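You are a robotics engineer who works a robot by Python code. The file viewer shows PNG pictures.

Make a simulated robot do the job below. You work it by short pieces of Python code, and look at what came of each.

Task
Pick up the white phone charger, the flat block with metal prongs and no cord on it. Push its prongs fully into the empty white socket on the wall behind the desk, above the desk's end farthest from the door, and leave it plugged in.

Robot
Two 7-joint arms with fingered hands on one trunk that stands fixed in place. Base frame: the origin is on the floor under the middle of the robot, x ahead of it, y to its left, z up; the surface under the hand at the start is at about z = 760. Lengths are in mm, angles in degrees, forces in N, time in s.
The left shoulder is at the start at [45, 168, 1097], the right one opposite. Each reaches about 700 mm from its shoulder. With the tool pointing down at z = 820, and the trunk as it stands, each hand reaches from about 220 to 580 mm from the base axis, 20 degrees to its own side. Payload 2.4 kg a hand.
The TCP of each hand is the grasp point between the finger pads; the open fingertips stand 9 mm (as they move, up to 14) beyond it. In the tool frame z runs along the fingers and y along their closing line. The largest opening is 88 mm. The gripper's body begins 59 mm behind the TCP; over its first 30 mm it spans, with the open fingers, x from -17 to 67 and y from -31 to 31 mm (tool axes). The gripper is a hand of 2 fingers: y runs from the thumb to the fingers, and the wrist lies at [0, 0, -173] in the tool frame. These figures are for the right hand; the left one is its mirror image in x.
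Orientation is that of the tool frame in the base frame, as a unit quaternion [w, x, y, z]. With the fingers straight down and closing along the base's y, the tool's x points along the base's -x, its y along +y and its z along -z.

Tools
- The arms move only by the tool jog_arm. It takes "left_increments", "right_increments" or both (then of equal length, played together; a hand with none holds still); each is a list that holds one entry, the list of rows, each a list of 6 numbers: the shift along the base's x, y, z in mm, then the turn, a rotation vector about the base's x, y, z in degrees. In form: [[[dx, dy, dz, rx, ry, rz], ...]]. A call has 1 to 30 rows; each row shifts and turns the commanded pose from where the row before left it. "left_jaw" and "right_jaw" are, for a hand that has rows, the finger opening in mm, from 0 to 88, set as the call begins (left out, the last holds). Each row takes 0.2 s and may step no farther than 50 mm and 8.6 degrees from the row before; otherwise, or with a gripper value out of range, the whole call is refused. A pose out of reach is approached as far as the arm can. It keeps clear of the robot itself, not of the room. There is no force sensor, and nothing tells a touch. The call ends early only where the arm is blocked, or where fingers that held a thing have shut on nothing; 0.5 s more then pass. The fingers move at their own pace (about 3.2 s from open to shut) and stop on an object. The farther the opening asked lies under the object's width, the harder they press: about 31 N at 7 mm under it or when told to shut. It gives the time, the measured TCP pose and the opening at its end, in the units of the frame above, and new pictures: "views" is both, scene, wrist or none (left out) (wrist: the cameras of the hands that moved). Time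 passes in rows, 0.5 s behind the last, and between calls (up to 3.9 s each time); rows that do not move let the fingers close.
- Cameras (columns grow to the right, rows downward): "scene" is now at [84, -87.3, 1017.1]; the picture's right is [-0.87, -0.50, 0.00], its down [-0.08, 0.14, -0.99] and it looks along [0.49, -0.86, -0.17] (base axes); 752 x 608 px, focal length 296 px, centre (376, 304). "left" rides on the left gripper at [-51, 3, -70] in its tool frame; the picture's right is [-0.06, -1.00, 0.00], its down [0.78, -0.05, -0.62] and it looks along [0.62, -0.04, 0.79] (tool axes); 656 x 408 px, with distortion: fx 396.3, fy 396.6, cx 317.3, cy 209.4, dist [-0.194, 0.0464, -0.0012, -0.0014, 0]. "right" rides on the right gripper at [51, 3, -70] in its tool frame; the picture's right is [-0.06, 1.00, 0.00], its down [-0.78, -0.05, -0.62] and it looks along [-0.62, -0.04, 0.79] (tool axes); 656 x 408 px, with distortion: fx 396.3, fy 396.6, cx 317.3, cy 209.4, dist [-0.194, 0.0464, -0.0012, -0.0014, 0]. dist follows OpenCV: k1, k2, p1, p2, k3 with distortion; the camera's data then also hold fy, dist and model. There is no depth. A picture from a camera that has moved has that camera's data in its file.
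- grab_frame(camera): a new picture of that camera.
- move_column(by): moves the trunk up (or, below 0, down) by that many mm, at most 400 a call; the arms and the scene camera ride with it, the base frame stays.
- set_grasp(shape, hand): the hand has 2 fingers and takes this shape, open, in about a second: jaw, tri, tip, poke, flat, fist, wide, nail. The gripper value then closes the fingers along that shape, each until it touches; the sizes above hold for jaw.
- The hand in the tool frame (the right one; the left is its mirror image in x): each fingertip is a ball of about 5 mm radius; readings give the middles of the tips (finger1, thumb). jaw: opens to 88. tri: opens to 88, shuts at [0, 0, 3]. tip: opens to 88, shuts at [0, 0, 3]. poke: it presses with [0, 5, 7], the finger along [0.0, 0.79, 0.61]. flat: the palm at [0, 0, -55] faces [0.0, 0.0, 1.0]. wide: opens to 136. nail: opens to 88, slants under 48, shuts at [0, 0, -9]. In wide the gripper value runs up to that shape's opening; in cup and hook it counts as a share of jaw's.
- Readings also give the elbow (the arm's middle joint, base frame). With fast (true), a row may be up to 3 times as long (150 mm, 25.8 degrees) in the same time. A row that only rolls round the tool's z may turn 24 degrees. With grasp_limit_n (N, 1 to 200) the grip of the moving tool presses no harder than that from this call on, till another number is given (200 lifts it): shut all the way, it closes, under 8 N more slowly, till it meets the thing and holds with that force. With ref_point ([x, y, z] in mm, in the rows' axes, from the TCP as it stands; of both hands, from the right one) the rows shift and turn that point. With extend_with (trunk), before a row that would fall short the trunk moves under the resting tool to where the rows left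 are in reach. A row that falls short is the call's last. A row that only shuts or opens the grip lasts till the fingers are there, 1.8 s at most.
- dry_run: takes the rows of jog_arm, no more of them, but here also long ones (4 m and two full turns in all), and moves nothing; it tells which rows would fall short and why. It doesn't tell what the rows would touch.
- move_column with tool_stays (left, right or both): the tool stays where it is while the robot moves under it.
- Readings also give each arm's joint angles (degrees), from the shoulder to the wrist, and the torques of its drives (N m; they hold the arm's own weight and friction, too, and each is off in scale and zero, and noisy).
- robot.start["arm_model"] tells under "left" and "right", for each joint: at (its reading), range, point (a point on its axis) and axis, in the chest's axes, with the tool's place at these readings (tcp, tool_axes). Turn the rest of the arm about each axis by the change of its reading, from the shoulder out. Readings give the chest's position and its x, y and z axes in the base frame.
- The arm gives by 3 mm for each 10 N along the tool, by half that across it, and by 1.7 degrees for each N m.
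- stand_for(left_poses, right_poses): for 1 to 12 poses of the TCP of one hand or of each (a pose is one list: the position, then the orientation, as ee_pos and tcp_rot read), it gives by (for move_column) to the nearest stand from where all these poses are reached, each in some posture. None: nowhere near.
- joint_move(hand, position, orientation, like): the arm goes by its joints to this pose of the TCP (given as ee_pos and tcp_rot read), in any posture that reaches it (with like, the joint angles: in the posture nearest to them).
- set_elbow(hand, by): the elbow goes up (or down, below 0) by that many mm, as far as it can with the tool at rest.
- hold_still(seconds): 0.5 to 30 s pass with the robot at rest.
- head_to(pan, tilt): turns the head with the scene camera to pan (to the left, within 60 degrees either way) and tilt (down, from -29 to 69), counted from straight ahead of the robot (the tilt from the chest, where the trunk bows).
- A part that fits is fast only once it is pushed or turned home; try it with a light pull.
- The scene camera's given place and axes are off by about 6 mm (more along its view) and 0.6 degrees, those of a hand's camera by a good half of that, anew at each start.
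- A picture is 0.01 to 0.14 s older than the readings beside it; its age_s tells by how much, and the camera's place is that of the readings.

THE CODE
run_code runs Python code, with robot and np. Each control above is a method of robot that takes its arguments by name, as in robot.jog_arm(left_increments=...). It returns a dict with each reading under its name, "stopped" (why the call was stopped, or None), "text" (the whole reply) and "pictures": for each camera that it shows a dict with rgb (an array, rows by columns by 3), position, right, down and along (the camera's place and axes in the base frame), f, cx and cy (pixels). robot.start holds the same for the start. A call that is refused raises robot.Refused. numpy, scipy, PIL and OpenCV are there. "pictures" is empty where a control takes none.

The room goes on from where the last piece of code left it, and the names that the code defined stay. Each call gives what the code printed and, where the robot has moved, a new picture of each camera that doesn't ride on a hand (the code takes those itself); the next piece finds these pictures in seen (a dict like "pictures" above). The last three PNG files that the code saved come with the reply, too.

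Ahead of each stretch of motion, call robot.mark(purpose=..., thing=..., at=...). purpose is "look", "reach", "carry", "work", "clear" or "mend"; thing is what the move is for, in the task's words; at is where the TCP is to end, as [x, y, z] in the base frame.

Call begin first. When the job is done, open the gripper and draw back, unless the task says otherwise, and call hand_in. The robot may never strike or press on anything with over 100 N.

Request:
begin()

```text
The code runs in /workdir/runs/start0.
time: 0.0
left_ee_pos: [356.0, -37.9, 1269.1]
left_tcp_rot: [-0.002, 0.0, 1.0, 0.002]
left_opening: 87.9
left_shape: jaw
left_fingertips: [[0.0, 48.4, 2.8], [0.2, -50.4, 2.6]]
left_joint angles: [153.3, -5.9, -115.9, 41.5, -29.4, 115.0, -42.4]
left_joint torques: [6.23, 2.84, 1.02, -1.76, -0.03, 0.0, -0.01]
left_elbow: [197.7, 114.7, 1316.3]
right_ee_pos: [290.4, -409.4, 1238.7]
right_tcp_rot: [-0.002, 0.001, 1.0, 0.0]
right_opening: 88.0
right_shape: jaw
right_fingertips: [[0.3, 48.9, 3.2], [-0.3, -49.1, 3.0]]
right_joint angles: [6.1, 139.8, 4.7, 66.7, -43.5, 110.9, 77.7]
right_joint torques: [3.49, 5.24, 2.6, -1.08, 0.01, 0.0, -0.04]
right_elbow: [69.0, -340.0, 1303.6]
trunk travel left (down, up): [-327.0, 523.0]
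chest position: [27.3, -1.4, 1098.4]
chest axes: [[0.9949, 0.0002, -0.1012], [0.0, 1.0, 0.0017], [0.1012, -0.0017, 0.9949]]
head pan, tilt: [-60.2, 9.4]
at 0 s; pictures: scene
```

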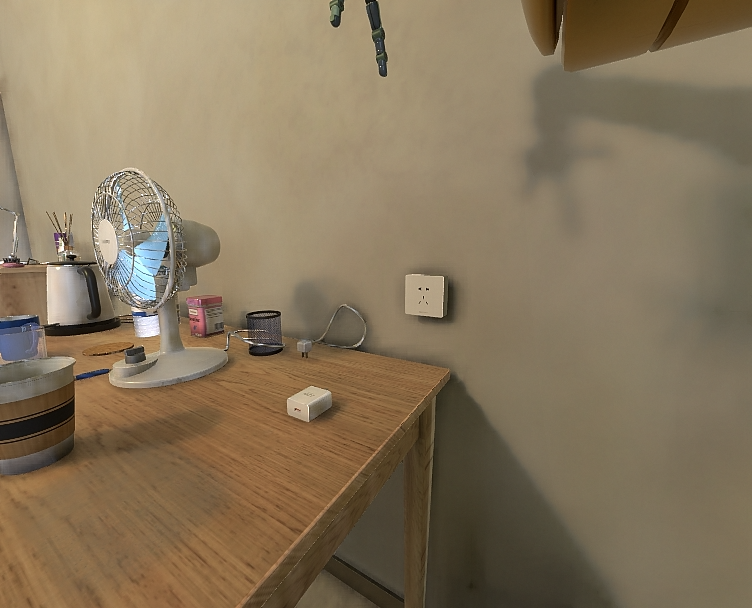

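```python
import cv2, json
from PIL import Image
s=robot.start
print({k:(v if k not in('pictures','text') else None) for k,v in s.items()})
p=s['pictures']['scene']
print({k:v for k,v in p.items() if k!='rgb'})
def crop(p,box,sc,name):
    im=Image.fromarray(p['rgb'] if isinstance(p,dict) else p).crop(box)
    im=im.resize((im.width*sc,im.height*sc),Image.BICUBIC); im.save(name)
crop(p,(270,370,350,440),10,'a.png')
crop(p,(390,260,470,330),10,'b.png')
print([m for m in dir(robot) if not m.startswith('_')])
```

```text
{'stopped': None, 'text': None, 'time': 0.0, 'left_ee_pos': [356.0, -37.9, 1269.1], 'left_tcp_rot': [-0.002, 0.0, 1.0, 0.002], 'left_opening': 87.9, 'left_shape': 'jaw', 'left_fingertips': [[0.0, 48.4, 2.8], [0.2, -50.4, 2.6]], 'left_joint angles': [153.3, -5.9, -115.9, 41.5, -29.4, 115.0, -42.4], 'left_joint torques': [6.23, 2.84, 1.02, -1.76, -0.03, 0.0, -0.01], 'left_elbow': [197.7, 114.7, 1316.3], 'right_ee_pos': [290.4, -409.4, 1238.7], 'right_tcp_rot': [-0.002, 0.001, 1.0, 0.0], 'right_opening': 88.0, 'right_shape': 'jaw', 'right_fingertips': [[0.3, 48.9, 3.2], [-0.3, -49.1, 3.0]], 'right_joint angles': [6.1, 139.8, 4.7, 66.7, -43.5, 110.9, 77.7], 'right_joint torques': [3.49, 5.24, 2.6, -1.08, 0.01, 0.0, -0.04], 'right_elbow': [69.0, -340.0, 1303.6], 'trunk travel left (down, up)': [-327.0, 523.0], 'chest position': [27.3, -1.4, 1098.4], 'chest axes': [[0.9949, 0.0002, -0.1012], [0.0, 1.0, 0.0017], [0.1012, -0.0017, 0.9949]], 'head pan, tilt': [-60.2, 9.4], 'pictures': None, 'arm_model': {'left': {'at': [153.31, -5.88, -115.91, 41.45, -29.36, 114.96, -42.4], 'range': [[-66.0, 170.0], [-23.0, 147.0], [-147.0, 147.0], [2.0, 144.0], [-164.0, 164.0], [-115.0, 115.0], [-172.0, 172.0]], 'point': [[17.0, 105.6, 0.0], [17.0, 169.7, -0.1], [53.1, 161.5, 72.1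], [146.8, 117.8, 233.0], [192.7, 81.0, 293.6], [288.5, -32.4, 375.8], [294.2, -32.6, 321.1]], 'axis': [[-0.0002, -1.0, 0.0017], [-0.8947, 0.0009, 0.4467], [-0.4443, 0.101, -0.8902], [0.8248, 0.4338, -0.3625], [-0.5645, 0.6684, -0.4844], [0.7347, 0.6743, 0.0743], [-0.103, 0.0025, 0.9947]], 'slides': [False, False, False, False, False, False, False], 'tcp': [306.4, -32.9, 203.6], 'tool_axes': [[-0.9947, -0.0001, -0.103], [0.0002, 1.0, -0.0025], [0.103, -0.0025, -0.9947]]}, 'right': {'at': [6.14, 139.82, 4.71, 66.71, -43.51, 110.93, 77.74], 'range': [[-66.0, 170.0], [-23.0, 147.0], [-147.0, 147.0], [2.0, 144.0], [-164.0, 164.0], [-115.0, 115.0], [-172.0, 172.0]], 'point': [[17.0, -101.9, 0.3], [17.0, -165.9, 0.5], [10.1, -218.2, 62.1], [21.3, -338.3, 210.6], [78.1, -370.9, 263.9], [226.0, -404.3, 340.2], [231.6, -404.5, 285.5]], 'axis': [[-0.0002, -1.0, 0.0017], [-0.994, 0.0, -0.1097], [-0.084, -0.6438, 0.7606], [-0.1521, 0.7626, 0.6288], [0.8714, -0.1968, 0.4494], [0.2108, 0.9773, 0.0191], [0.1025, -0.0026, -0.9947]], 'slides': [False, False, False, False, False, False, False], 'tcp': [243.7, -404.8, 168.0], 'tool_axes': [[-0.9947, -0.0007, -0.1025], [-0.0005, 1.0, -0.0027], [0.1025, -0.0026, -0.9947]]}}}
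{'position': array([  84. ,  -87.3, 1017.1]), 'right': array([-0.8674, -0.4976,  0.0015]), 'down': array([-0.0838,  0.1431, -0.9862]), 'along': array([ 0.4905, -0.8555, -0.1658]), 'f': 296.5, 'cx': 376.0, 'cy': 304.0, 'age_s': 0.047}
['Refused', 'start']
at 0 s; pictures: a.png, b.png
```

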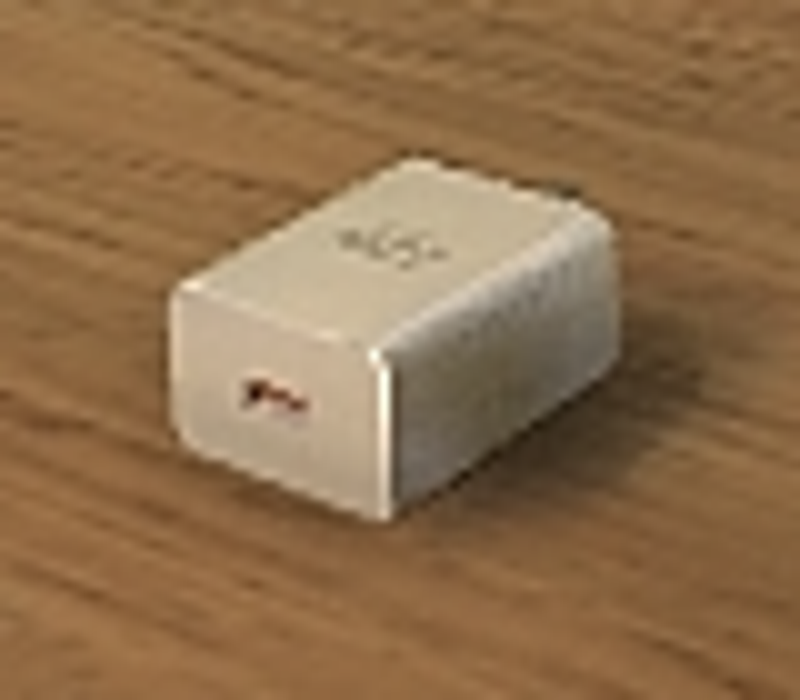

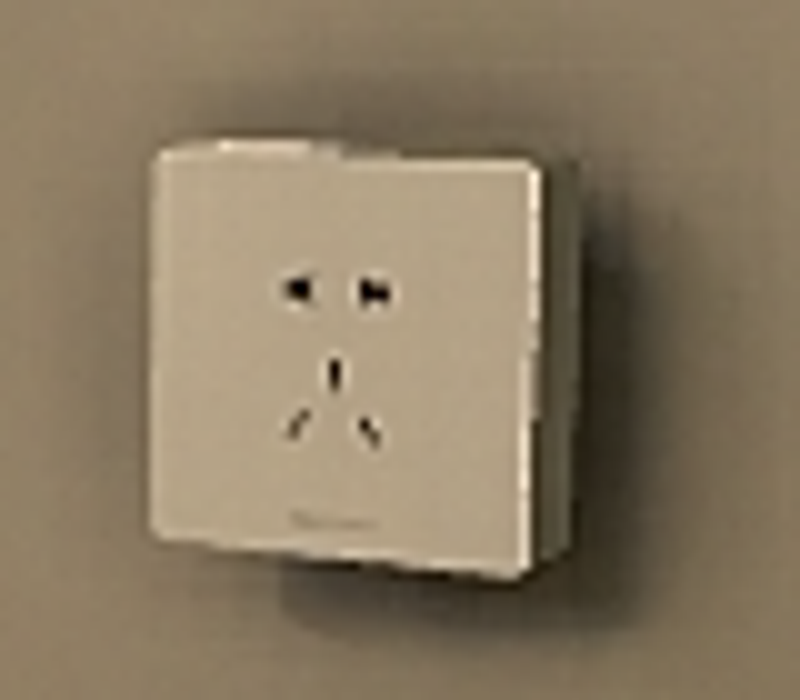

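```python
P={}
P['s0']=p
for c in ('left','right'):
    r=robot.grab_frame(camera=c)
    q=r['pictures'][c]; P[c+'0']=q
    print({k:v for k,v in q.items() if k!='rgb'})
    Image.fromarray(q['rgb']).resize((1312,816),Image.BICUBIC).save(c+'.png')
def ray(p,u,v):
    if 'dist' in p:
        K=np.array([[p['f'],0,p['cx']],[0,p.get('fy',p['f']),p['cy']],[0,0,1]])
        x,y=cv2.undistortPointsIter(np.array([[[u,v]]],float),K,np.array(p['dist'],float),None,None,(3,100,1e-9))[0,0]
    else: x,y=(u-p['cx'])/p['f'],(v-p['cy'])/p['f']
    d=np.array(p['along'])+x*np.array(p['right'])+y*np.array(p['down'])
    return np.array(p['position'],float),d/np.linalg.norm(d)
def atz(p,u,v,z):
    o,d=ray(p,u,v); return o+d*(z-o[2])/d[2]
for uv in [(450,369),(240,605),(330,346),(309,422),(288,414),(332,406)]:
    print(uv,atz(p,*uv,760))
```

```text
{'position': array([ 408.4,  -33.3, 1337.7]), 'right': array([ 6.160e-02, -9.981e-01, -3.000e-04]), 'down': array([-0.7842, -0.0485,  0.6186]), 'along': array([-0.6175, -0.0379, -0.7857]), 'f': 396.3, 'cx': 317.3, 'cy': 209.4, 'fy': 396.6, 'dist': array([-0.194 ,  0.0464, -0.0012, -0.0014,  0.    ]), 'model': 'radial', 'age_s': 0.033}
{'position': array([ 239.4, -406.7, 1307.7]), 'right': array([0.0598, 0.9982, 0.0016]), 'down': array([ 0.7851, -0.0479,  0.6175]), 'along': array([ 0.6165, -0.0356, -0.7866]), 'f': 396.3, 'cx': 317.3, 'cy': 209.4, 'fy': 396.6, 'dist': array([-0.194 ,  0.0464, -0.0012, -0.0014,  0.    ]), 'model': 'radial', 'age_s': 0.032}
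(450, 369) [ 256.22748677 -726.18140183  760.        ]
(240, 605) [ 260.87250144 -193.42612971  760.        ]
(330, 346) [ 599.66305959 -724.75536078  760.        ]
(309, 422) [ 384.60745047 -403.07297249  760.        ]
(288, 414) [ 430.35488865 -403.63777838  760.        ]
(332, 406) [ 384.40213015 -459.97299522  760.        ]
at 0 s; pictures: left.png, right.png
```

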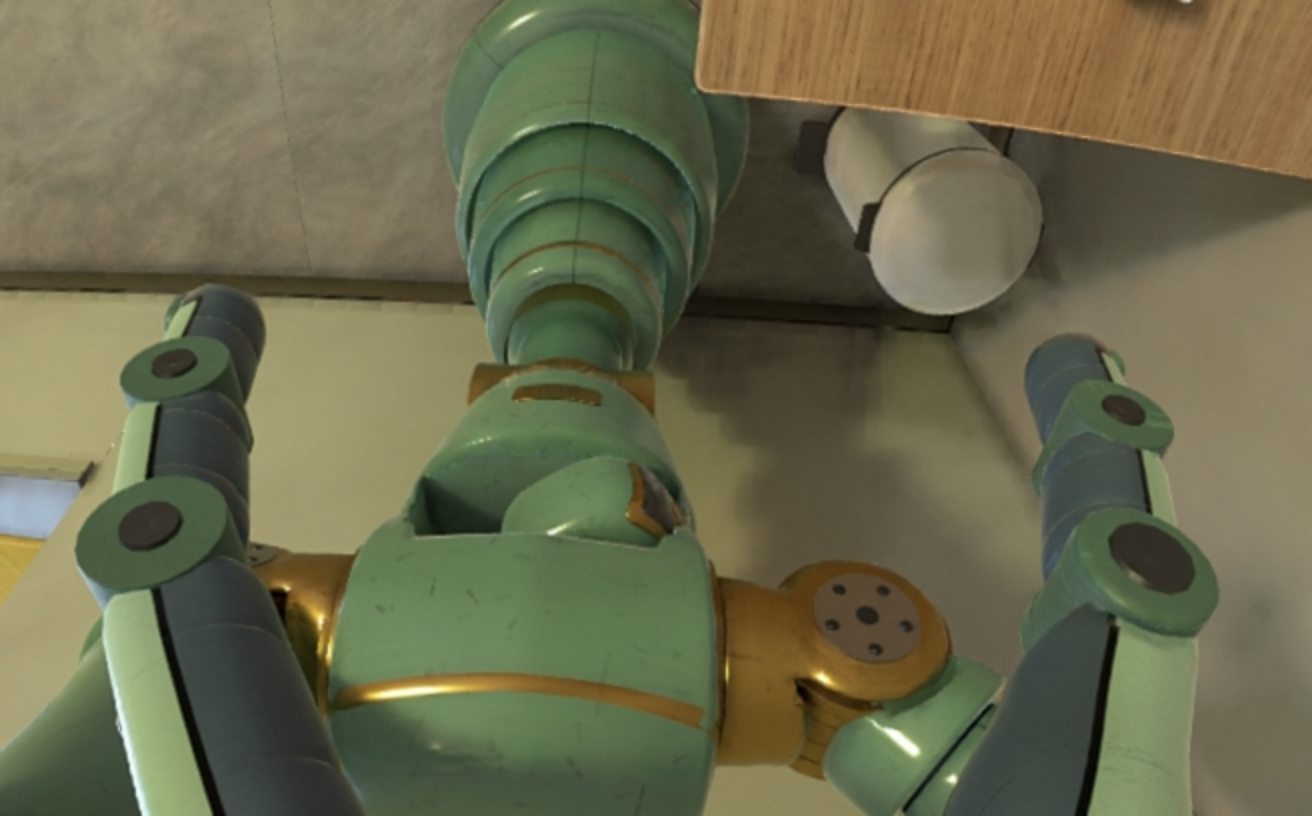

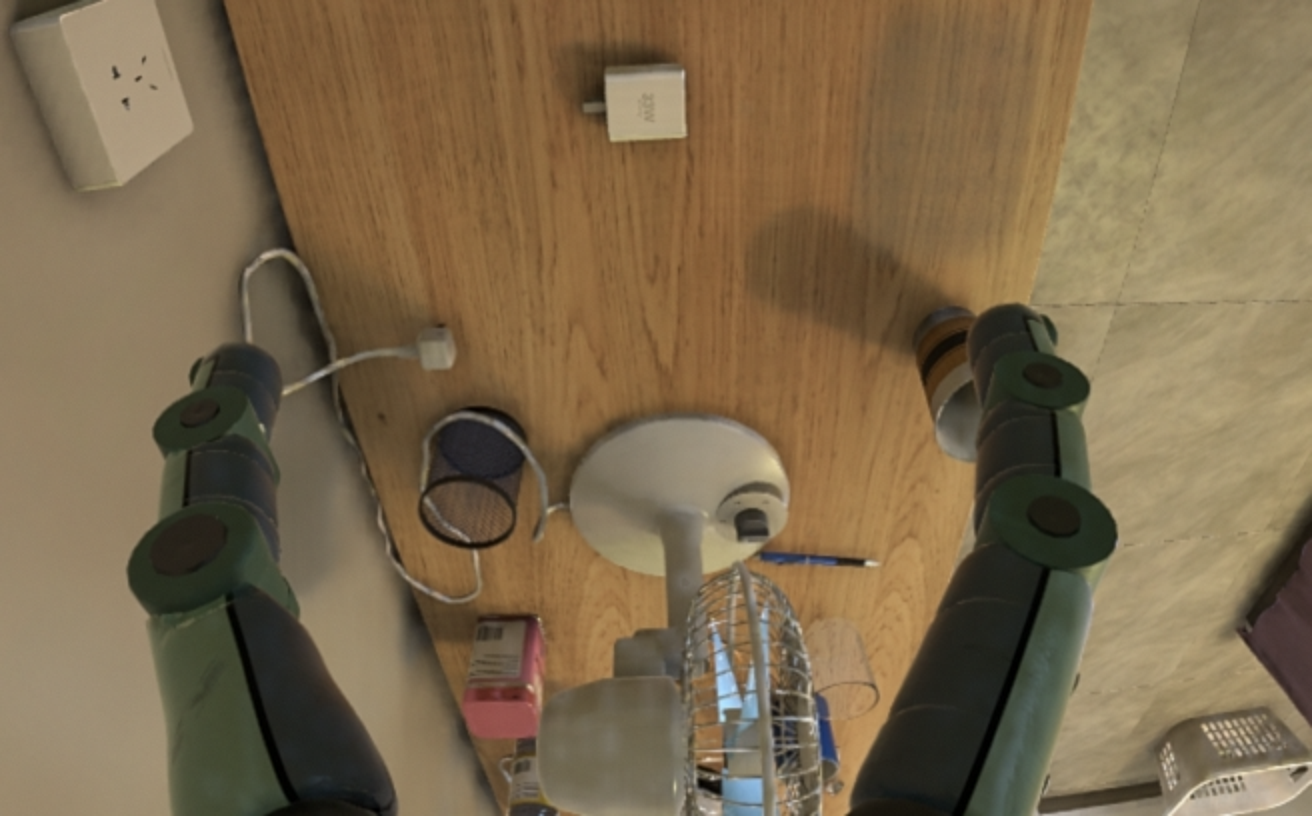

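```python
q=P['right0']
crop(q,(280,20,360,85),12,'a.png')
crop(q,(0,0,110,105),9,'b.png')
```

```text
at 0 s; pictures: a.png, b.png
```

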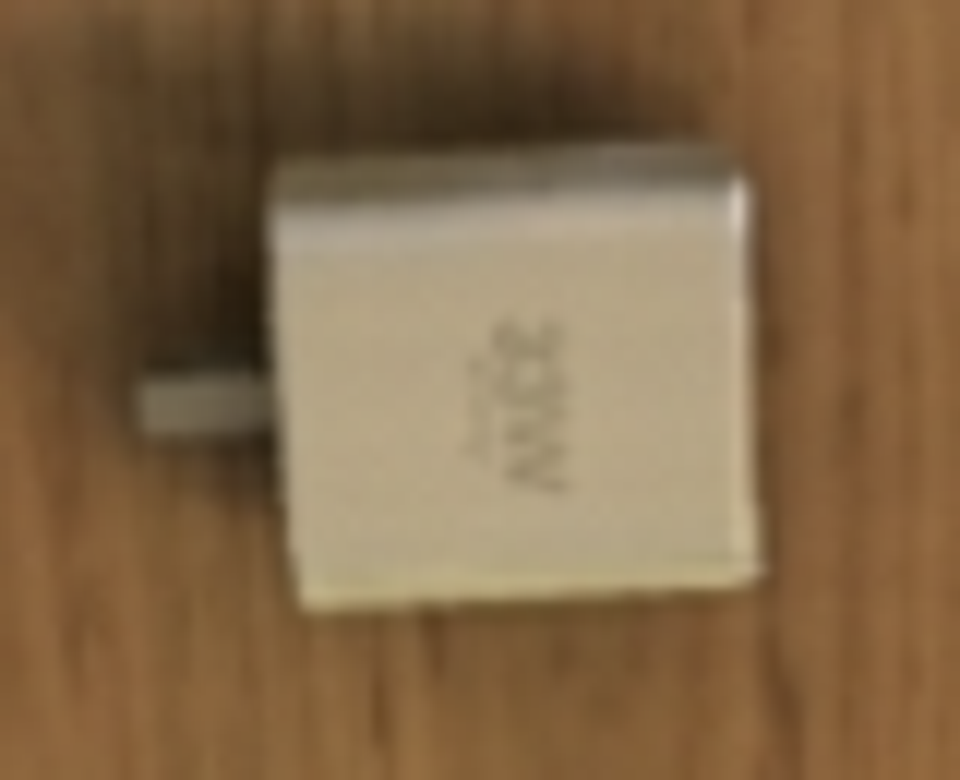

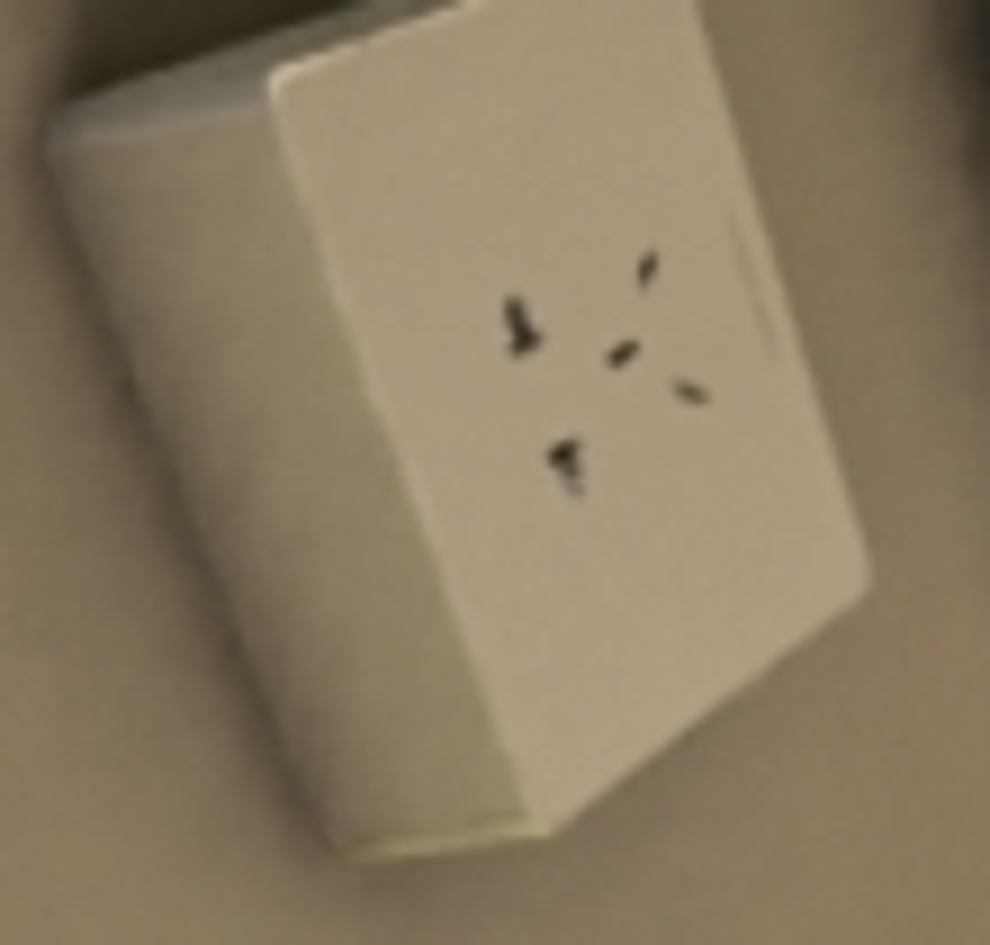

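```python
np.set_printoptions(precision=2,suppress=True,linewidth=150)
def tri(obs):
    A=np.zeros((3,3));b=np.zeros(3);rs=[]
    for p,u,v in obs:
        o,d=ray(p,u,v);M=np.eye(3)-np.outer(d,d);A+=M;b+=M@o;rs.append((o,M))
    X=np.linalg.solve(A,b)
    return X,np.array([np.linalg.norm(M@(X-o)) for o,M in rs])
def cu(box,sc,x,y): return (box[0]+x/sc-0.5,box[1]+y/sc-0.5)
S=P['s0'];Q=P['right0']
sb=lambda x,y:(S,*cu((390,260),10,x,y)); qb=lambda x,y:(Q,*cu((0,0),9,x,y))
sa=lambda x,y:(S,*cu((270,370),10,x,y)); qa=lambda x,y:(Q,*cu((280,20),12,x,y))
for n,a,b in [('TR',sb(538,160),qb(272,76)),('TL',sb(153,150),qb(540,835)),('BL',sb(150,537),qb(875,585)),('holeR',sb(374,292),qb(520,330)),('holeL',sb(298,289),qb(565,460)),('gnd',sb(335,374),qb(623,353)),('l',sb(298,425),qb(690,391)),('r',sb(370,432),qb(647,268))]:
    print(n,*tri([a,b]))
for n,a,b in [('near back top',sa(385,355),qa(745,190)),('far back top',sa(175,287),qa(760,580)),('near front top',sa(612,215),qa(272,215)),('far front top',sa(415,158),qa(302,610))]:
    print(n,*tri([a,b]))
print(atz(*qa(140,405),780),atz(*qa(272,402),780))
```

```text
TR [ 262.97 -655.27  975.51] [4.37 4.37]
TL [ 343.55 -656.63  975.11] [2.24 2.24]
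BL [ 344.05 -658.7   892.07] [2.65 2.65]
holeR [ 295.8  -657.21  947.72] [3.69 3.69]
holeL [ 311.05 -656.96  947.58] [2.67 2.67]
gnd [ 303.43 -657.37  930.37] [3.4 3.4]
l [ 311.18 -657.88  919.1 ] [3.17 3.17]
r [ 296.38 -658.71  918.65] [3.76 3.76]
near back top [ 364.13 -382.39  803.41] [1.07 1.07]
far back top [ 406.08 -382.2   803.19] [0.85 0.85]
near front top [ 363.08 -431.73  804.47] [0.32 0.32]
far front top [ 405.31 -432.28  804.09] [0.36 0.36]
[ 388.88 -449.33  780.  ] [ 389.51 -434.77  780.  ]
at 0 s; pictures: none, as the robot has not moved
```

```python
from scipy.spatial.transform import Rotation as Rot, Slerp
def q2R(q): return Rot.from_quat([q[1],q[2],q[3],q[0]]).as_matrix()
def R2q(R):
    x,y,z,w=Rot.from_matrix(R).as_quat(); return [w,x,y,z]
def rv(v): return Rot.from_rotvec(np.radians(v)).as_matrix()
def Rg(a):
    a=np.radians(a); z=np.array([0,-np.cos(a),-np.sin(a)]); x=np.array([0,-np.sin(a),np.cos(a)])
    return np.column_stack([x,np.cross(z,x),z])
def row(p0,R0,p1,R1):
    return list(map(float,np.r_[np.array(p1)-np.array(p0),np.degrees(Rot.from_matrix(R1@R0.T).as_rotvec())]))
p0=np.array(s['right_ee_pos']);R0=q2R(s['right_tcp_rot'])
for a in (25,):
  for roll in (-90,90):
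    W=[(p0,R0),([370,-385,930],Rg(45)),([385,-370,830],Rg(a)),([385,-410,785],Rg(a)),([380,-420,850],Rg(a)),([303,-580,947],rv([0,roll,0])@Rg(a)),([303,-640,947],rv([0,roll,0])@Rg(a))]
    rows=[row(*W[i],*W[i+1]) for i in range(len(W)-1)]
    for n in (3,6):
        r=robot.dry_run(right_increments=[rows[:n]])
        print(a,roll,n,r['text']); 
print(r.keys())
```

```text
25 -90 3 right hand would fall short: row 2, 3 (row 2: joint 1, 2 at its end (1 is at the shoulder); short by 20.0 mm and 4.0 degrees; another posture of the arm reaches the last pose; with extend_with the robot looks for a place from which the rows are in reach)
right fingertips at the last pose, as now bent (base frame): [[335.0, -412.0, 784.0], [433.0, -411.0, 784.0]]
25 -90 6 right hand would fall short: row 2, 3, 4, 5, 6 (row 2: joint 1, 2 at its end (1 is at the shoulder); short by 20.0 mm and 4.0 degrees; another posture of the arm reaches the last pose; with extend_with the robot looks for a place from which the rows are in reach)
right fingertips at the last pose, as now bent (base frame): [[303.0, -642.0, 899.0], [303.0, -641.0, 997.0]]
25 90 3 right hand would fall short: row 2, 3 (row 2: joint 1, 2 at its end (1 is at the shoulder); short by 20.0 mm and 4.0 degrees; another posture of the arm reaches the last pose; with extend_with the robot looks for a place from which the rows are in reach)
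right fingertips at the last pose, as now bent (base frame): [[335.0, -412.0, 784.0], [433.0, -411.0, 784.0]]
25 90 6 right hand would fall short: row 2, 3, 4, 6 (row 2: joint 1, 2 at its end (1 is at the shoulder); short by 20.0 mm and 4.0 degrees; another posture of the arm reaches the last pose; with extend_with the robot looks for a place from which the rows are in reach)
right fingertips at the last pose, as now bent (base frame): [[300.0, -642.0, 997.0], [300.0, -641.0, 899.0]]
dict_keys(['stopped', 'text', 'right hand would fall short', 'right fingertips at the last pose, as now bent (base frame)', 'pictures'])
at 0 s; pictures: scene
```

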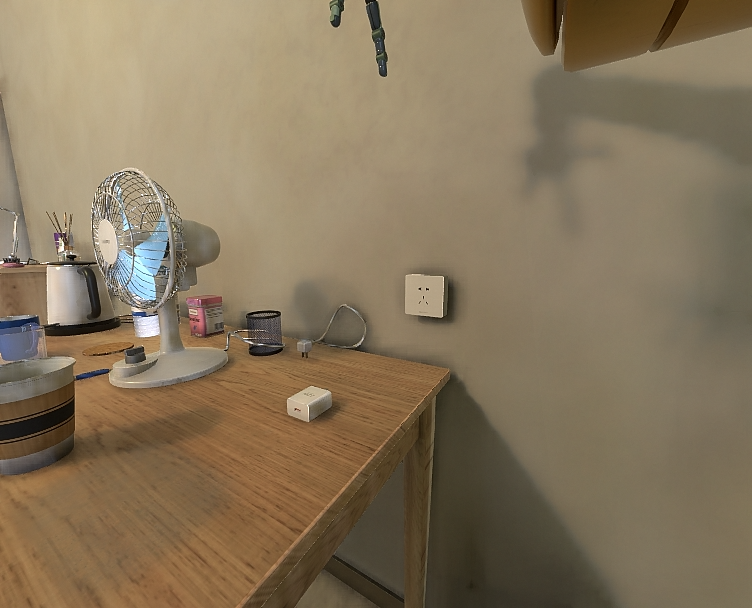

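```python
from scipy.optimize import least_squares
AM=s['arm_model']['right']
Cp=np.array(s['chest position']);CR=np.array(s['chest axes']).T
lo,hi=np.array(AM['range']).T
def fk(qd,full=False,AM=AM):
    R=np.eye(3);t=np.zeros(3);pts=[]
    for i in range(7):
        pt=np.array(AM['point'][i]);ax=np.array(AM['axis'][i]);ax=ax/np.linalg.norm(ax)
        pts.append(Cp+CR@(R@pt+t))
        Ri=rv(ax*(qd[i]-AM['at'][i])); t=t+R@(pt-Ri@pt); R=R@Ri
    P_=Cp+CR@(R@np.array(AM['tcp'])+t); R_=CR@R@np.array(AM['tool_axes']).T
    return (P_,R_,np.array(pts)) if full else (P_,R_)
print(fk(s['right_joint angles'],True))
def ik(p,R,q0,fix=None,w=0.01):
    def f(q):
        a,b=fk(q); e=[a-p,3*np.degrees(Rot.from_matrix(b@R.T).as_rotvec()),w*(q-q0)]
        if fix: e.append([q[fix[0]]-fix[1]])
        return np.concatenate(e)
    r=least_squares(f,np.clip(q0,lo+1,hi-1),bounds=(lo,hi)); return r.x,np.linalg.norm(r.fun[:6])
for name,pp,RR in [('grasp25',[385,-405,785],Rg(25)),('grasp35',[385,-405,785],Rg(35)),('insA',[303,-635,947],rv([0,-90,0])@Rg(25)),('insB',[303,-635,947],rv([0,90,0])@Rg(25))]:
    print(name)
    for j2 in (0,15,30,45,60):
        best=None
        for q0 in ([40,j2,0,70,0,60,0],[40,j2,0,70,0,-60,0],[40,j2,0,70,90,60,-90],[40,j2,0,70,-90,60,90]):
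            q_,e=ik(np.array(pp),RR,np.array(q0,float),(1,j2))
            if e<1 and (best is None or np.abs(best-q_).max()>5): print('  ',q_.round(0),'elbow',fk(q_,True)[2][3].round(0),'wrist',fk(q_,True)[2][5].round(0)); best=q_
```

```text
(array([ 286.94, -406.53, 1239.94]), array([[-1., -0.,  0.],
       [-0.,  1., -0.],
       [-0., -0., -1.]]), array([[  44.24, -103.3 , 1096.8 ],
       [  44.26, -167.3 , 1096.9 ],
       [  43.68, -219.73, 1158.77],
       [  69.95, -340.13, 1305.11],
       [ 131.88, -372.84, 1352.28],
       [ 286.78, -406.4 , 1413.05],
       [ 286.81, -406.48, 1358.07]]))
grasp25
   [ 22.  -0.  17.  84. 113.  79. -16.] elbow [ 145. -175.  845.] wrist [ 385. -248.  858.]
   [ 22.  -0.  17.  84. -67. -79. 164.] elbow [ 145. -175.  845.] wrist [ 385. -248.  858.]
   [ 22.  -0.  17.  84. 113.  79. -16.] elbow [ 145. -175.  845.] wrist [ 385. -248.  858.]
   [ 20.  15.  -1.  84. 130.  92.  -8.] elbow [ 134. -237.  850.] wrist [ 385. -248.  858.]
   [ 20.  15.  -0.  84. -51. -92. 172.] elbow [ 134. -235.  850.] wrist [ 385. -248.  858.]
   [ 20.  15.  -1.  84. 130.  92.  -8.] elbow [ 134. -237.  850.] wrist [ 385. -248.  858.]
   [ 23.  30. -20.  84. 149. 103.   5.] elbow [ 139. -294.  876.] wrist [ 385. -248.  858.]
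   [  85.   45. -130.   84. -136.   96.   60.] elbow [ 244. -344. 1043.] wrist [ 385. -248.  858.]
grasp35
   [ 24.  -0.  20.  88. 123.  82. -24.] elbow [ 152. -177.  848.] wrist [ 385. -263.  884.]
   [ 24.  -0.  20.  88. -57. -82. 156.] elbow [ 152. -177.  848.] wrist [ 385. -263.  884.]
   [ 24.  -0.  20.  88. 123.  82. -24.] elbow [ 152. -177.  848.] wrist [ 385. -263.  884.]
   [ 20.  15.   4.  88. 139.  94. -13.] elbow [ 137. -239.  852.] wrist [ 385. -263.  884.]
   [ 20.  15.   4.  88. -41. -94. 167.] elbow [ 137. -239.  852.] wrist [ 385. -263.  884.]
   [ 20.  15.   4.  88. 139.  94. -13.] elbow [ 137. -239.  852.] wrist [ 385. -263.  884.]
   [ 22.  30. -14.  88. 157. 103.   0.] elbow [ 136. -297.  876.] wrist [ 385. -263.  884.]
   [  96.   45. -142.   88. -125.   84.   62.] elbow [ 248. -346. 1077.] wrist [ 385. -263.  884.]
insA
   [  19.   18.   58.   95.  -12.  -27. -172.] elbow [ 116. -273.  857.] wrist [ 230. -477.  946.]
   [  2.  30.  46.  95. 153.  35.  46.] elbow [  50. -320.  872.] wrist [ 230. -478.  947.]
   [   2.   30.   46.   95.  -27.  -35. -134.] elbow [  50. -320.  872.] wrist [ 230. -478.  947.]
   [  2.  30.  46.  95. 153.  34.  46.] elbow [  50. -319.  872.] wrist [ 230. -478.  947.]
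   [ -14.   45.   36.   95.  -31.  -45. -105.] elbow [   5. -370.  920.] wrist [ 230. -478.  947.]
   [-30.  60.  31.  95. -29. -55. -83.] elbow [  -9. -409.  984.] wrist [ 230. -478.  947.]
insB
   [ 57.  15.  66.  59.  54.  51. -97.] elbow [ 249. -261.  945.] wrist [ 376. -478.  947.]
   [  56.   15.   66.   60. -125.  -52.   83.] elbow [ 248. -262.  944.] wrist [ 376. -478.  947.]
   [ 57.  15.  66.  59.  54.  52. -97.] elbow [ 249. -262.  945.] wrist [ 376. -478.  947.]
   [  57.   15.   66.   60. -126.  -52.   83.] elbow [ 249. -262.  945.] wrist [ 376. -478.  947.]
   [  39.   30.   31.   59.   98.   75. -103.] elbow [ 188. -315.  919.] wrist [ 376. -478.  947.]
   [ 39.  30.  30.  60. -81. -75.  77.] elbow [ 188. -315.  919.] wrist [ 376. -478.  947.]
   [  39.   30.   30.   59.   98.   75. -103.] elbow [ 188. -315.  919.] wrist [ 376. -478.  947.]
   [ 39.  30.  30.  60. -82. -75.  77.] elbow [ 188. -315.  919.] wrist [ 376. -478.  947.]
   [ 33.  45.   5.  59. 126.  91. -97.] elbow [ 155. -360.  940.] wrist [ 376. -478.  947.]
   [ 33.  45.   5.  60. -54. -91.  83.] elbow [ 155. -360.  940.] wrist [ 376. -478.  947.]
   [ 33.  45.   5.  59. 126.  91. -97.] elbow [ 155. -360.  940.] wrist [ 376. -478.  947.]
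   [ 33.  45.   5.  60. -54. -91.  83.] elbow [ 155. -360.  940.] wrist [ 376. -478.  947.]
   [ 38.  60. -28.  59. 156. 101. -84.] elbow [ 142. -395.  985.] wrist [ 376. -478.  947.]
   [  38.   60.  -28.   60.  -24. -101.   96.] elbow [ 142. -395.  986.] wrist [ 376. -478.  947.]
   [ 38.  60. -28.  59. 156. 101. -84.] elbow [ 142. -395.  986.] wrist [ 376. -478.  947.]
   [  38.   60.  -28.   60.  -24. -101.   96.] elbow [ 142. -395.  985.] wrist [ 376. -478.  947.]
at 0 s; pictures: none, as the robot has not moved
```

```python
qs=np.array(s['right_joint angles'])
for pp,a in [([345,-425,920],45),([345,-425,920],35)]:
    qe,e=ik(np.array(pp),Rg(a),np.array([25,20,10,95,135,92,-15.]),(1,20)); print(qe,e)
    for t in np.linspace(0,1,11):
        a_,b_,c_=fk(qs+(qe-qs)*t,True); print(round(t,1),a_.round(0),'z',b_[:,2],'elbow',c_[3].round(0),'wrist',c_[5].round(0))
print('cup',atz(S,74,447,770),atz(S,20,474,770),atz(Q,470,155,770))
print('fan',atz(S,150,388,770),atz(Q,335,207,770))
```

```text
[ 28.25  17.21  17.36 112.71 143.17 115.   -44.94] 1.381989128446418
0.0 [ 287. -407. 1240.] z [ 0. -0. -1.] elbow [  70. -340. 1305.] wrist [ 287. -406. 1413.]
0.1 [ 287. -366. 1208.] z [ 0.01  0.49 -0.87] elbow [  64. -380. 1265.] wrist [ 286. -450. 1359.]
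0.2 [ 275. -331. 1209.] z [-0.08  0.84 -0.53] elbow [  61. -410. 1217.] wrist [ 288. -477. 1301.]
0.3 [ 252. -321. 1229.] z [-0.24  0.97 -0.08] elbow [  63. -430. 1165.] wrist [ 294. -488. 1244.]
0.4 [ 224. -343. 1249.] z [-0.45  0.83  0.34] elbow [  70. -438. 1109.] wrist [ 302. -486. 1191.]
0.5 [ 200. -391. 1248.] z [-0.65  0.46  0.61] elbow [  80. -433. 1055.] wrist [ 312. -471. 1144.]
0.6 [ 189. -450. 1216.] z [-0.77 -0.02  0.64] elbow [  95. -417. 1003.] wrist [ 322. -447. 1105.]
0.7 [ 200. -498. 1152.] z [-0.76 -0.48  0.44] elbow [ 112. -390.  956.] wrist [ 332. -415. 1076.]
0.8 [ 234. -516. 1068.] z [-0.61 -0.79  0.07] elbow [ 131. -353.  918.] wrist [ 339. -379. 1056.]
0.9 [ 286. -492.  983.] z [-0.33 -0.87 -0.35] elbow [ 150. -307.  889.] wrist [ 344. -341. 1045.]
1.0 [ 345. -426.  920.] z [ 0.   -0.71 -0.7 ] elbow [ 167. -255.  871.] wrist [ 345. -303. 1041.]
[ 23.62  20.    11.19 113.45 139.24 111.78 -38.97] 0.001600470845287251
0.0 [ 287. -407. 1240.] z [ 0. -0. -1.] elbow [  70. -340. 1305.] wrist [ 287. -406. 1413.]
0.1 [ 289. -368. 1204.] z [ 0.    0.48 -0.88] elbow [  65. -379. 1266.] wrist [ 289. -450. 1356.]
0.2 [ 280. -333. 1200.] z [-0.08  0.83 -0.55] elbow [  63. -409. 1219.] wrist [ 293. -477. 1295.]
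0.3 [ 261. -320. 1217.] z [-0.22  0.97 -0.1 ] elbow [  65. -429. 1167.] wrist [ 299. -488. 1234.]
0.4 [ 239. -337. 1236.] z [-0.4   0.85  0.34] elbow [  70. -437. 1113.] wrist [ 308. -484. 1177.]
0.5 [ 219. -380. 1239.] z [-0.57  0.5   0.65] elbow [  78. -434. 1058.] wrist [ 317. -467. 1127.]
0.6 [ 211. -435. 1213.] z [-0.67  0.03  0.74] elbow [  89. -419. 1006.] wrist [ 327. -440. 1085.]
0.7 [ 220. -483. 1156.] z [-0.67 -0.45  0.59] elbow [ 103. -394.  959.] wrist [ 336. -405. 1053.]
0.8 [ 249. -505. 1075.] z [-0.54 -0.8   0.25] elbow [ 118. -358.  918.] wrist [ 342. -365. 1032.]
0.9 [ 293. -486.  990.] z [-0.3  -0.94 -0.18] elbow [ 133. -315.  887.] wrist [ 345. -324. 1021.]
1.0 [ 345. -425.  920.] z [-0.   -0.82 -0.57] elbow [ 148. -265.  865.] wrist [ 345. -283. 1019.]
cup [ 596.51 -194.77  770.  ] [ 584.21 -146.63  770.  ] [ 565.07 -179.16  770.  ]
fan [ 708.43 -328.5   770.  ] [ 657.45 -400.37  770.  ]
at 0 s; pictures: none, as the robot has not moved
```

```python
LOG=[]
def st(r):
    global cur
    cur=r
    print('t',r['time'],'stop',r['stopped'],'pos',r['right_ee_pos'],'rot',r['right_tcp_rot'],'open',r['right_opening'],'\n q',r['right_joint angles'],'tau',r['right_joint torques'],'elbow',r['right_elbow'],'tips',r['right_fingertips'])
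def snap(name,save='right.png'):
    r=robot.grab_frame(camera='right'); q=r['pictures']['right']; P[name]=q
    q['tcp']=np.array(r.get('right_ee_pos',cur['right_ee_pos'])); q['rot']=r.get('right_tcp_rot',cur['right_tcp_rot'])
    if save: Image.fromarray(q['rgb']).resize((1312,816),Image.BICUBIC).save(save)
    print(name,q['position'],q['along']); return q
pp=np.array([358,-408,885.]);RR=Rg(27)
qe,e=ik(pp,RR,np.array([25,10,10,95,135,92,-15.]),(1,10)); print(qe,e)
robot.mark(purpose='reach',thing='white phone charger',at=[385,-405,787])
r=robot.joint_move(hand='right',position=list(pp),orientation=[float(v) for v in R2q(RR)],like=[float(v) for v in qe])
st(r); print(r['text']); snap('r1');
```

```text
[ 20.48  10.    10.27 107.6  125.07  98.65 -33.66] 0.001040176794424893
t 5.0 stop None pos [358.5, -408.0, 885.2] rot [0.37, 0.602, -0.601, 0.373] open 88.0 
 q [29.1, -14.3, 31.7, 108.9, 107.3, 73.7, -46.1] tau [5.91, -1.23, -0.86, 3.15, -0.14, -0.15, -0.07] elbow [173.3, -113.8, 864.4] tips [[0.3, 48.9, 3.2], [0.4, -49.9, 3.2]]
time: 5.0
left_ee_pos: [355.8, -37.7, 1268.7]
left_tcp_rot: [-0.002, 0.0, 1.0, 0.002]
left_opening: 87.9
left_shape: jaw
left_fingertips: [[0.0, 48.4, 2.8], [0.2, -50.4, 2.6]]
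left_joint angles: [153.4, -6.1, -115.8, 41.4, -29.3, 115.1, -42.3]
left_joint torques: [6.2, 3.07, 0.91, -1.81, -0.04, -0.01, 0.01]
left_elbow: [199.4, 113.1, 1316.0]
right_ee_pos: [358.5, -408.0, 885.2]
right_tcp_rot: [0.37, 0.602, -0.601, 0.373]
right_opening: 88.0
right_shape: jaw
right_fingertips: [[0.3, 48.9, 3.2], [0.4, -49.9, 3.2]]
right_joint angles: [29.1, -14.3, 31.7, 108.9, 107.3, 73.7, -46.1]
right_joint torques: [5.91, -1.23, -0.86, 3.15, -0.14, -0.15, -0.07]
right_elbow: [173.3, -113.8, 864.4]
trunk travel left (down, up): [-327.0, 523.0]
chest position: [28.1, -0.9, 1098.4]
chest axes: [[0.9948, 0.0001, -0.1018], [0.0, 1.0, 0.0006], [0.1018, -0.0006, 0.9948]]
head pan, tilt: [-60.2, 9.4]
r1 [ 353.8 -368.9  962.3] [ 0.04 -0.42 -0.9 ]
at 5 s; pictures: scene, right.png
```

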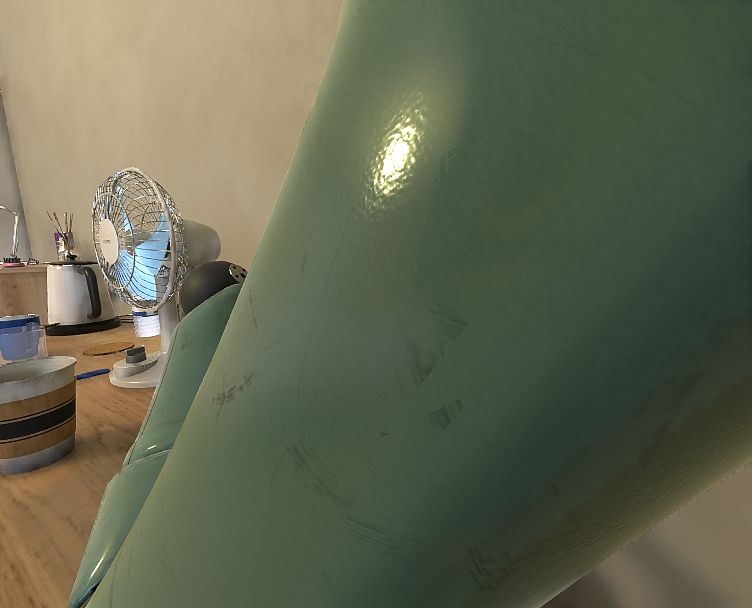

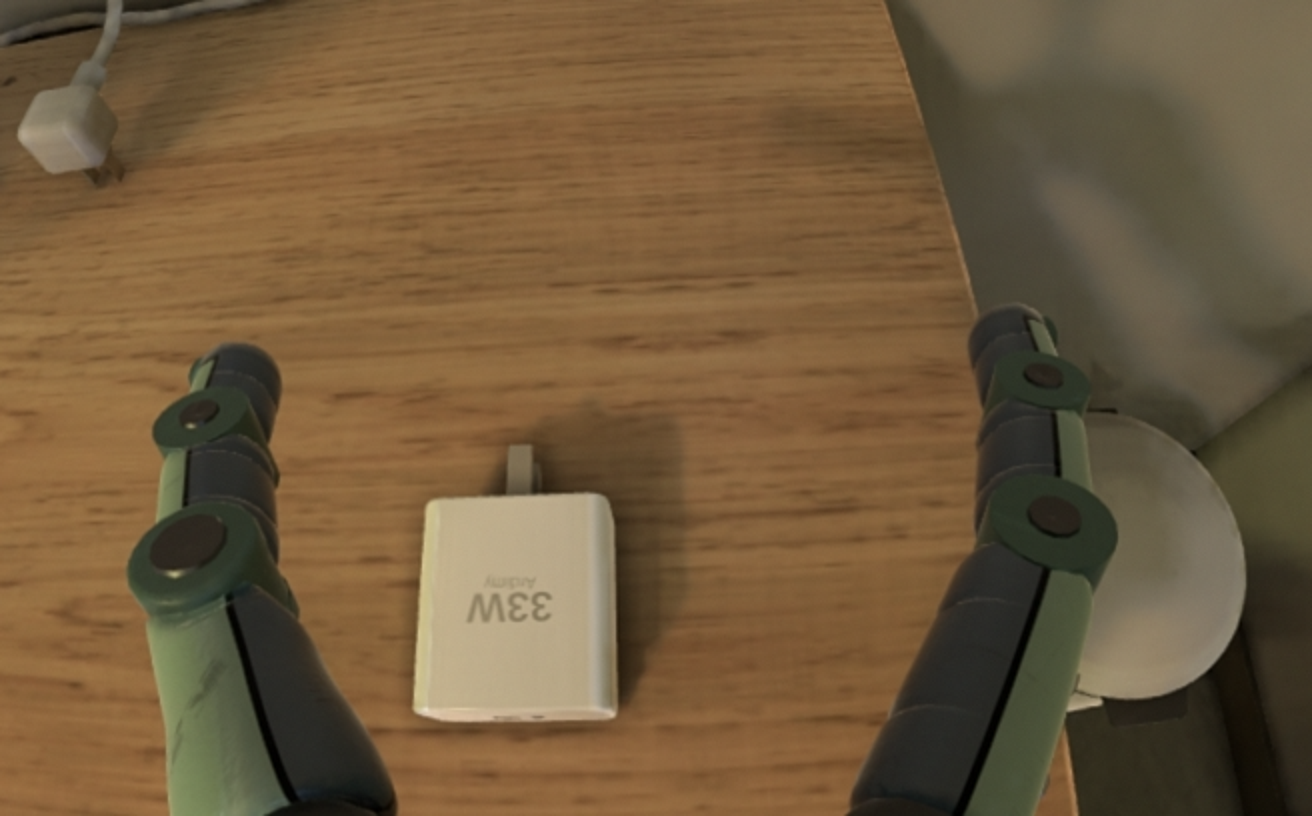

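```python
q=P['r1']
crop(q,(195,210,325,370),6,'a.png')
crop(q,(240,212,290,257),20,'b.png')
print({k:(v.tolist() if hasattr(v,'tolist') else v) for k,v in q.items() if k!='rgb'})
r=robot.grab_frame(camera='left'); Image.fromarray(r['pictures']['left']['rgb']).save('left.png'); print(r.keys())
```

```text
{'position': [353.8, -368.9, 962.3], 'right': [-0.998, 0.0276, -0.0572], 'down': [0.0492, 0.9051, -0.4224], 'along': [0.0401, -0.4244, -0.9046], 'f': 396.3, 'cx': 317.3, 'cy': 209.4, 'fy': 396.6, 'dist': [-0.194, 0.0464, -0.0012, -0.0014, 0.0], 'model': 'radial', 'age_s': 0.022, 'tcp': [358.5, -408.0, 885.2], 'rot': [0.37, 0.602, -0.601, 0.373]}
dict_keys(['stopped', 'text', 'taken', 'pictures'])
at 5 s; pictures: a.png, b.png, left.png
```

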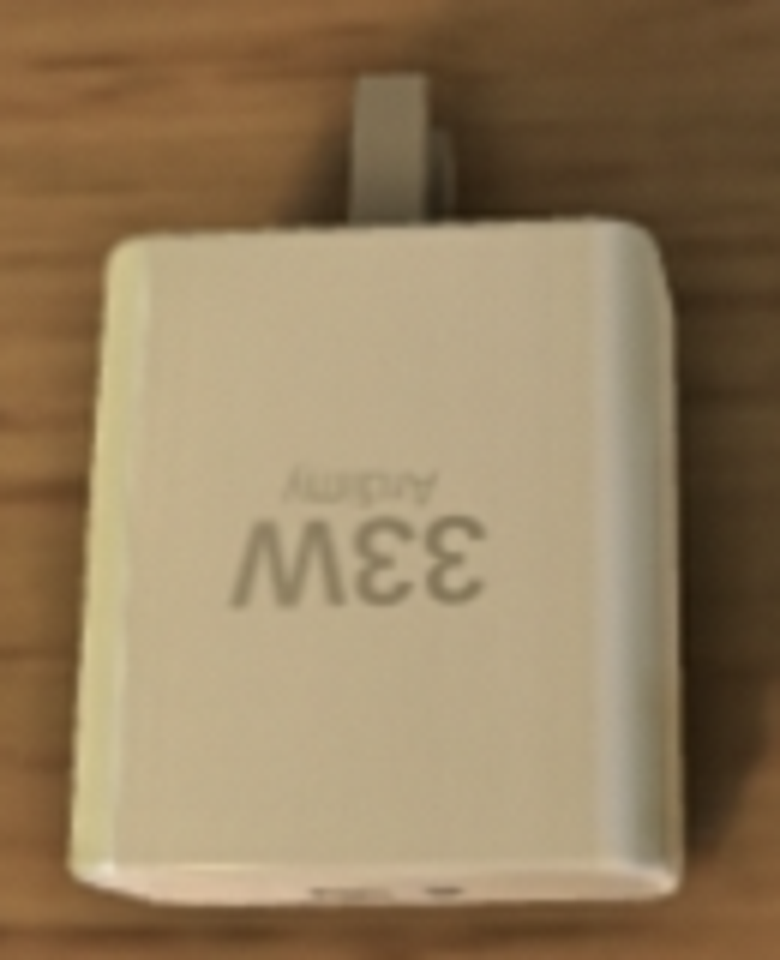

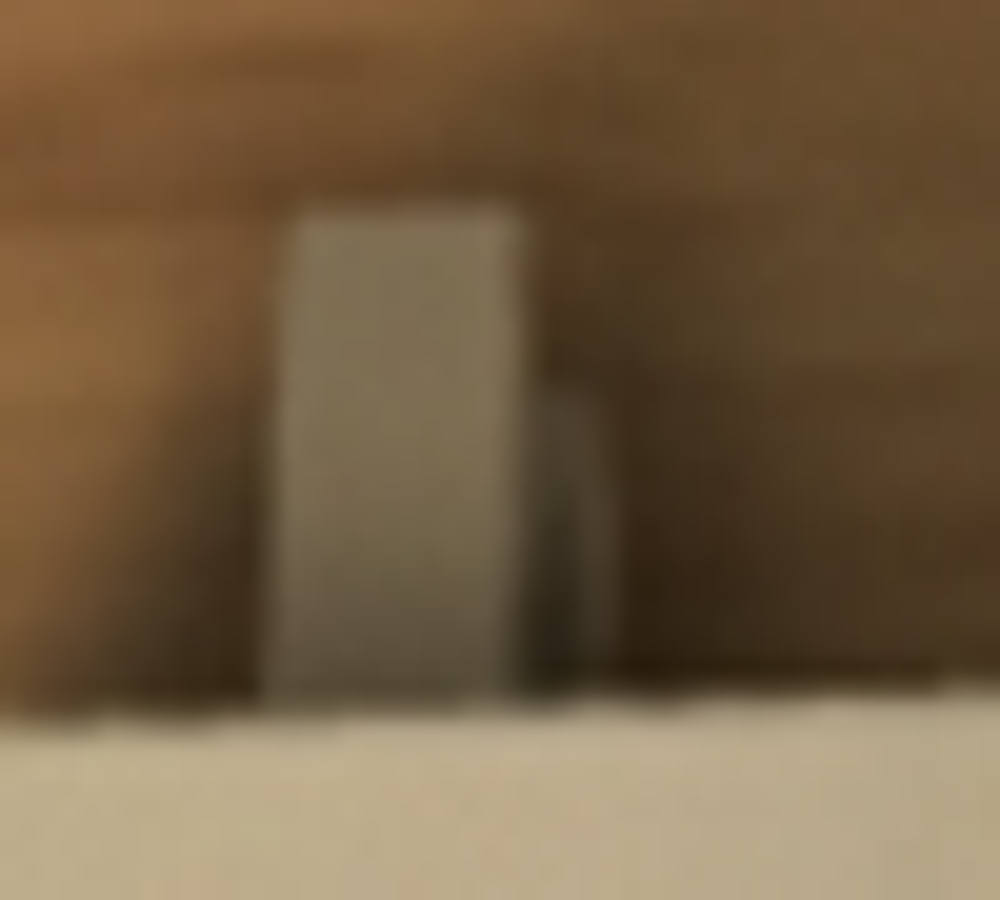

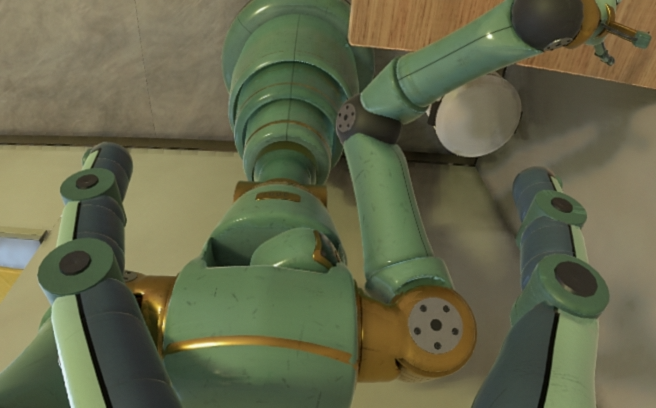

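```python
R1=P['r1']
ra=lambda x,y:(R1,*cu((195,210),6,x,y)); rb=lambda x,y:(R1,*cu((240,212),20,x,y))
for n,o in [('near back top',[sa(385,355),qa(745,200),ra(665,868)]),('far back top',[sa(175,287),qa(760,580),ra(80,868)]),('near front top',[sa(612,215),qa(272,215),ra(645,222)]),('far front top',[sa(415,158),qa(302,610),ra(115,240)]),('33W',[sa(388,255),qa(530,405),ra(360,562)])]:
    print(n,*tri(o),'| hand only',*tri(o[1:]),'| s+r1',*tri([o[0],o[2]]))
print('tip',*tri([qa(138,405),rb(408,205)]))
def proj(p,X):
    X=np.asarray(X,float)-p['position']
    z=X@p['along'];x=X@p['right']/z;y=X@p['down']/z
    if 'dist' in p:
        k1,k2,p1,p2,_=p['dist'];r2=x*x+y*y;k=1+k1*r2+k2*r2*r2
        x,y=x*k+2*p1*x*y+p2*(r2+2*x*x),y*k+p1*(r2+2*y*y)+2*p2*x*y
    return np.stack([p['cx']+p['f']*x,p['cy']+p.get('fy',p['f'])*y],-1)
def ortho(p,z,xr=(240,600),yr=(-720,-330),res=0.7):
    xs=np.arange(xr[1],xr[0],-res);ys=np.arange(yr[0],yr[1],res)
    G=np.stack([*np.meshgrid(xs,ys),np.full((len(ys),len(xs)),z)],-1)
    uv=proj(p,G).astype(np.float32)
    return cv2.remap(p['rgb'],uv[...,0],uv[...,1],cv2.INTER_CUBIC),G
Image.fromarray(np.hstack([ortho(x,770)[0] for x in (S,Q,R1)])).save('a.png')
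```

```text
near back top [ 365.89 -382.49  802.65] [0.38 1.47 1.54] | hand only [ 368.23 -382.62  788.36] [0.34 0.34] | s+r1 [ 366.62 -382.3   802.85] [0.83 0.83]
far back top [ 406.17 -382.19  803.17] [0.77 0.92 0.15] | hand only [ 407.35 -382.5   798.62] [0.45 0.45] | s+r1 [ 406.51 -381.92  803.34] [0.31 0.31]
near front top [ 365.04 -430.36  802.82] [2.54 2.42 4.64] | hand only [ 368.92 -433.38  782.75] [0.85 0.85] | s+r1 [ 365.4  -428.69  804.17] [3.47 3.47]
far front top [ 405.65 -430.26  803.66] [2.14 1.84 3.72] | hand only [ 412.1  -433.01  785.64] [0.38 0.38] | s+r1 [ 403.84 -427.41  806.04] [2.59 2.59]
33W [ 386.32 -404.83  802.94] [0.78 2.04 2.6 ] | hand only [ 391.35 -406.62  783.12] [0.68 0.68] | s+r1 [ 386.42 -403.5   804.01] [1.55 1.55]
tip [ 390.77 -450.03  777.08] [1.06 1.06]
at 5 s; pictures: a.png
```

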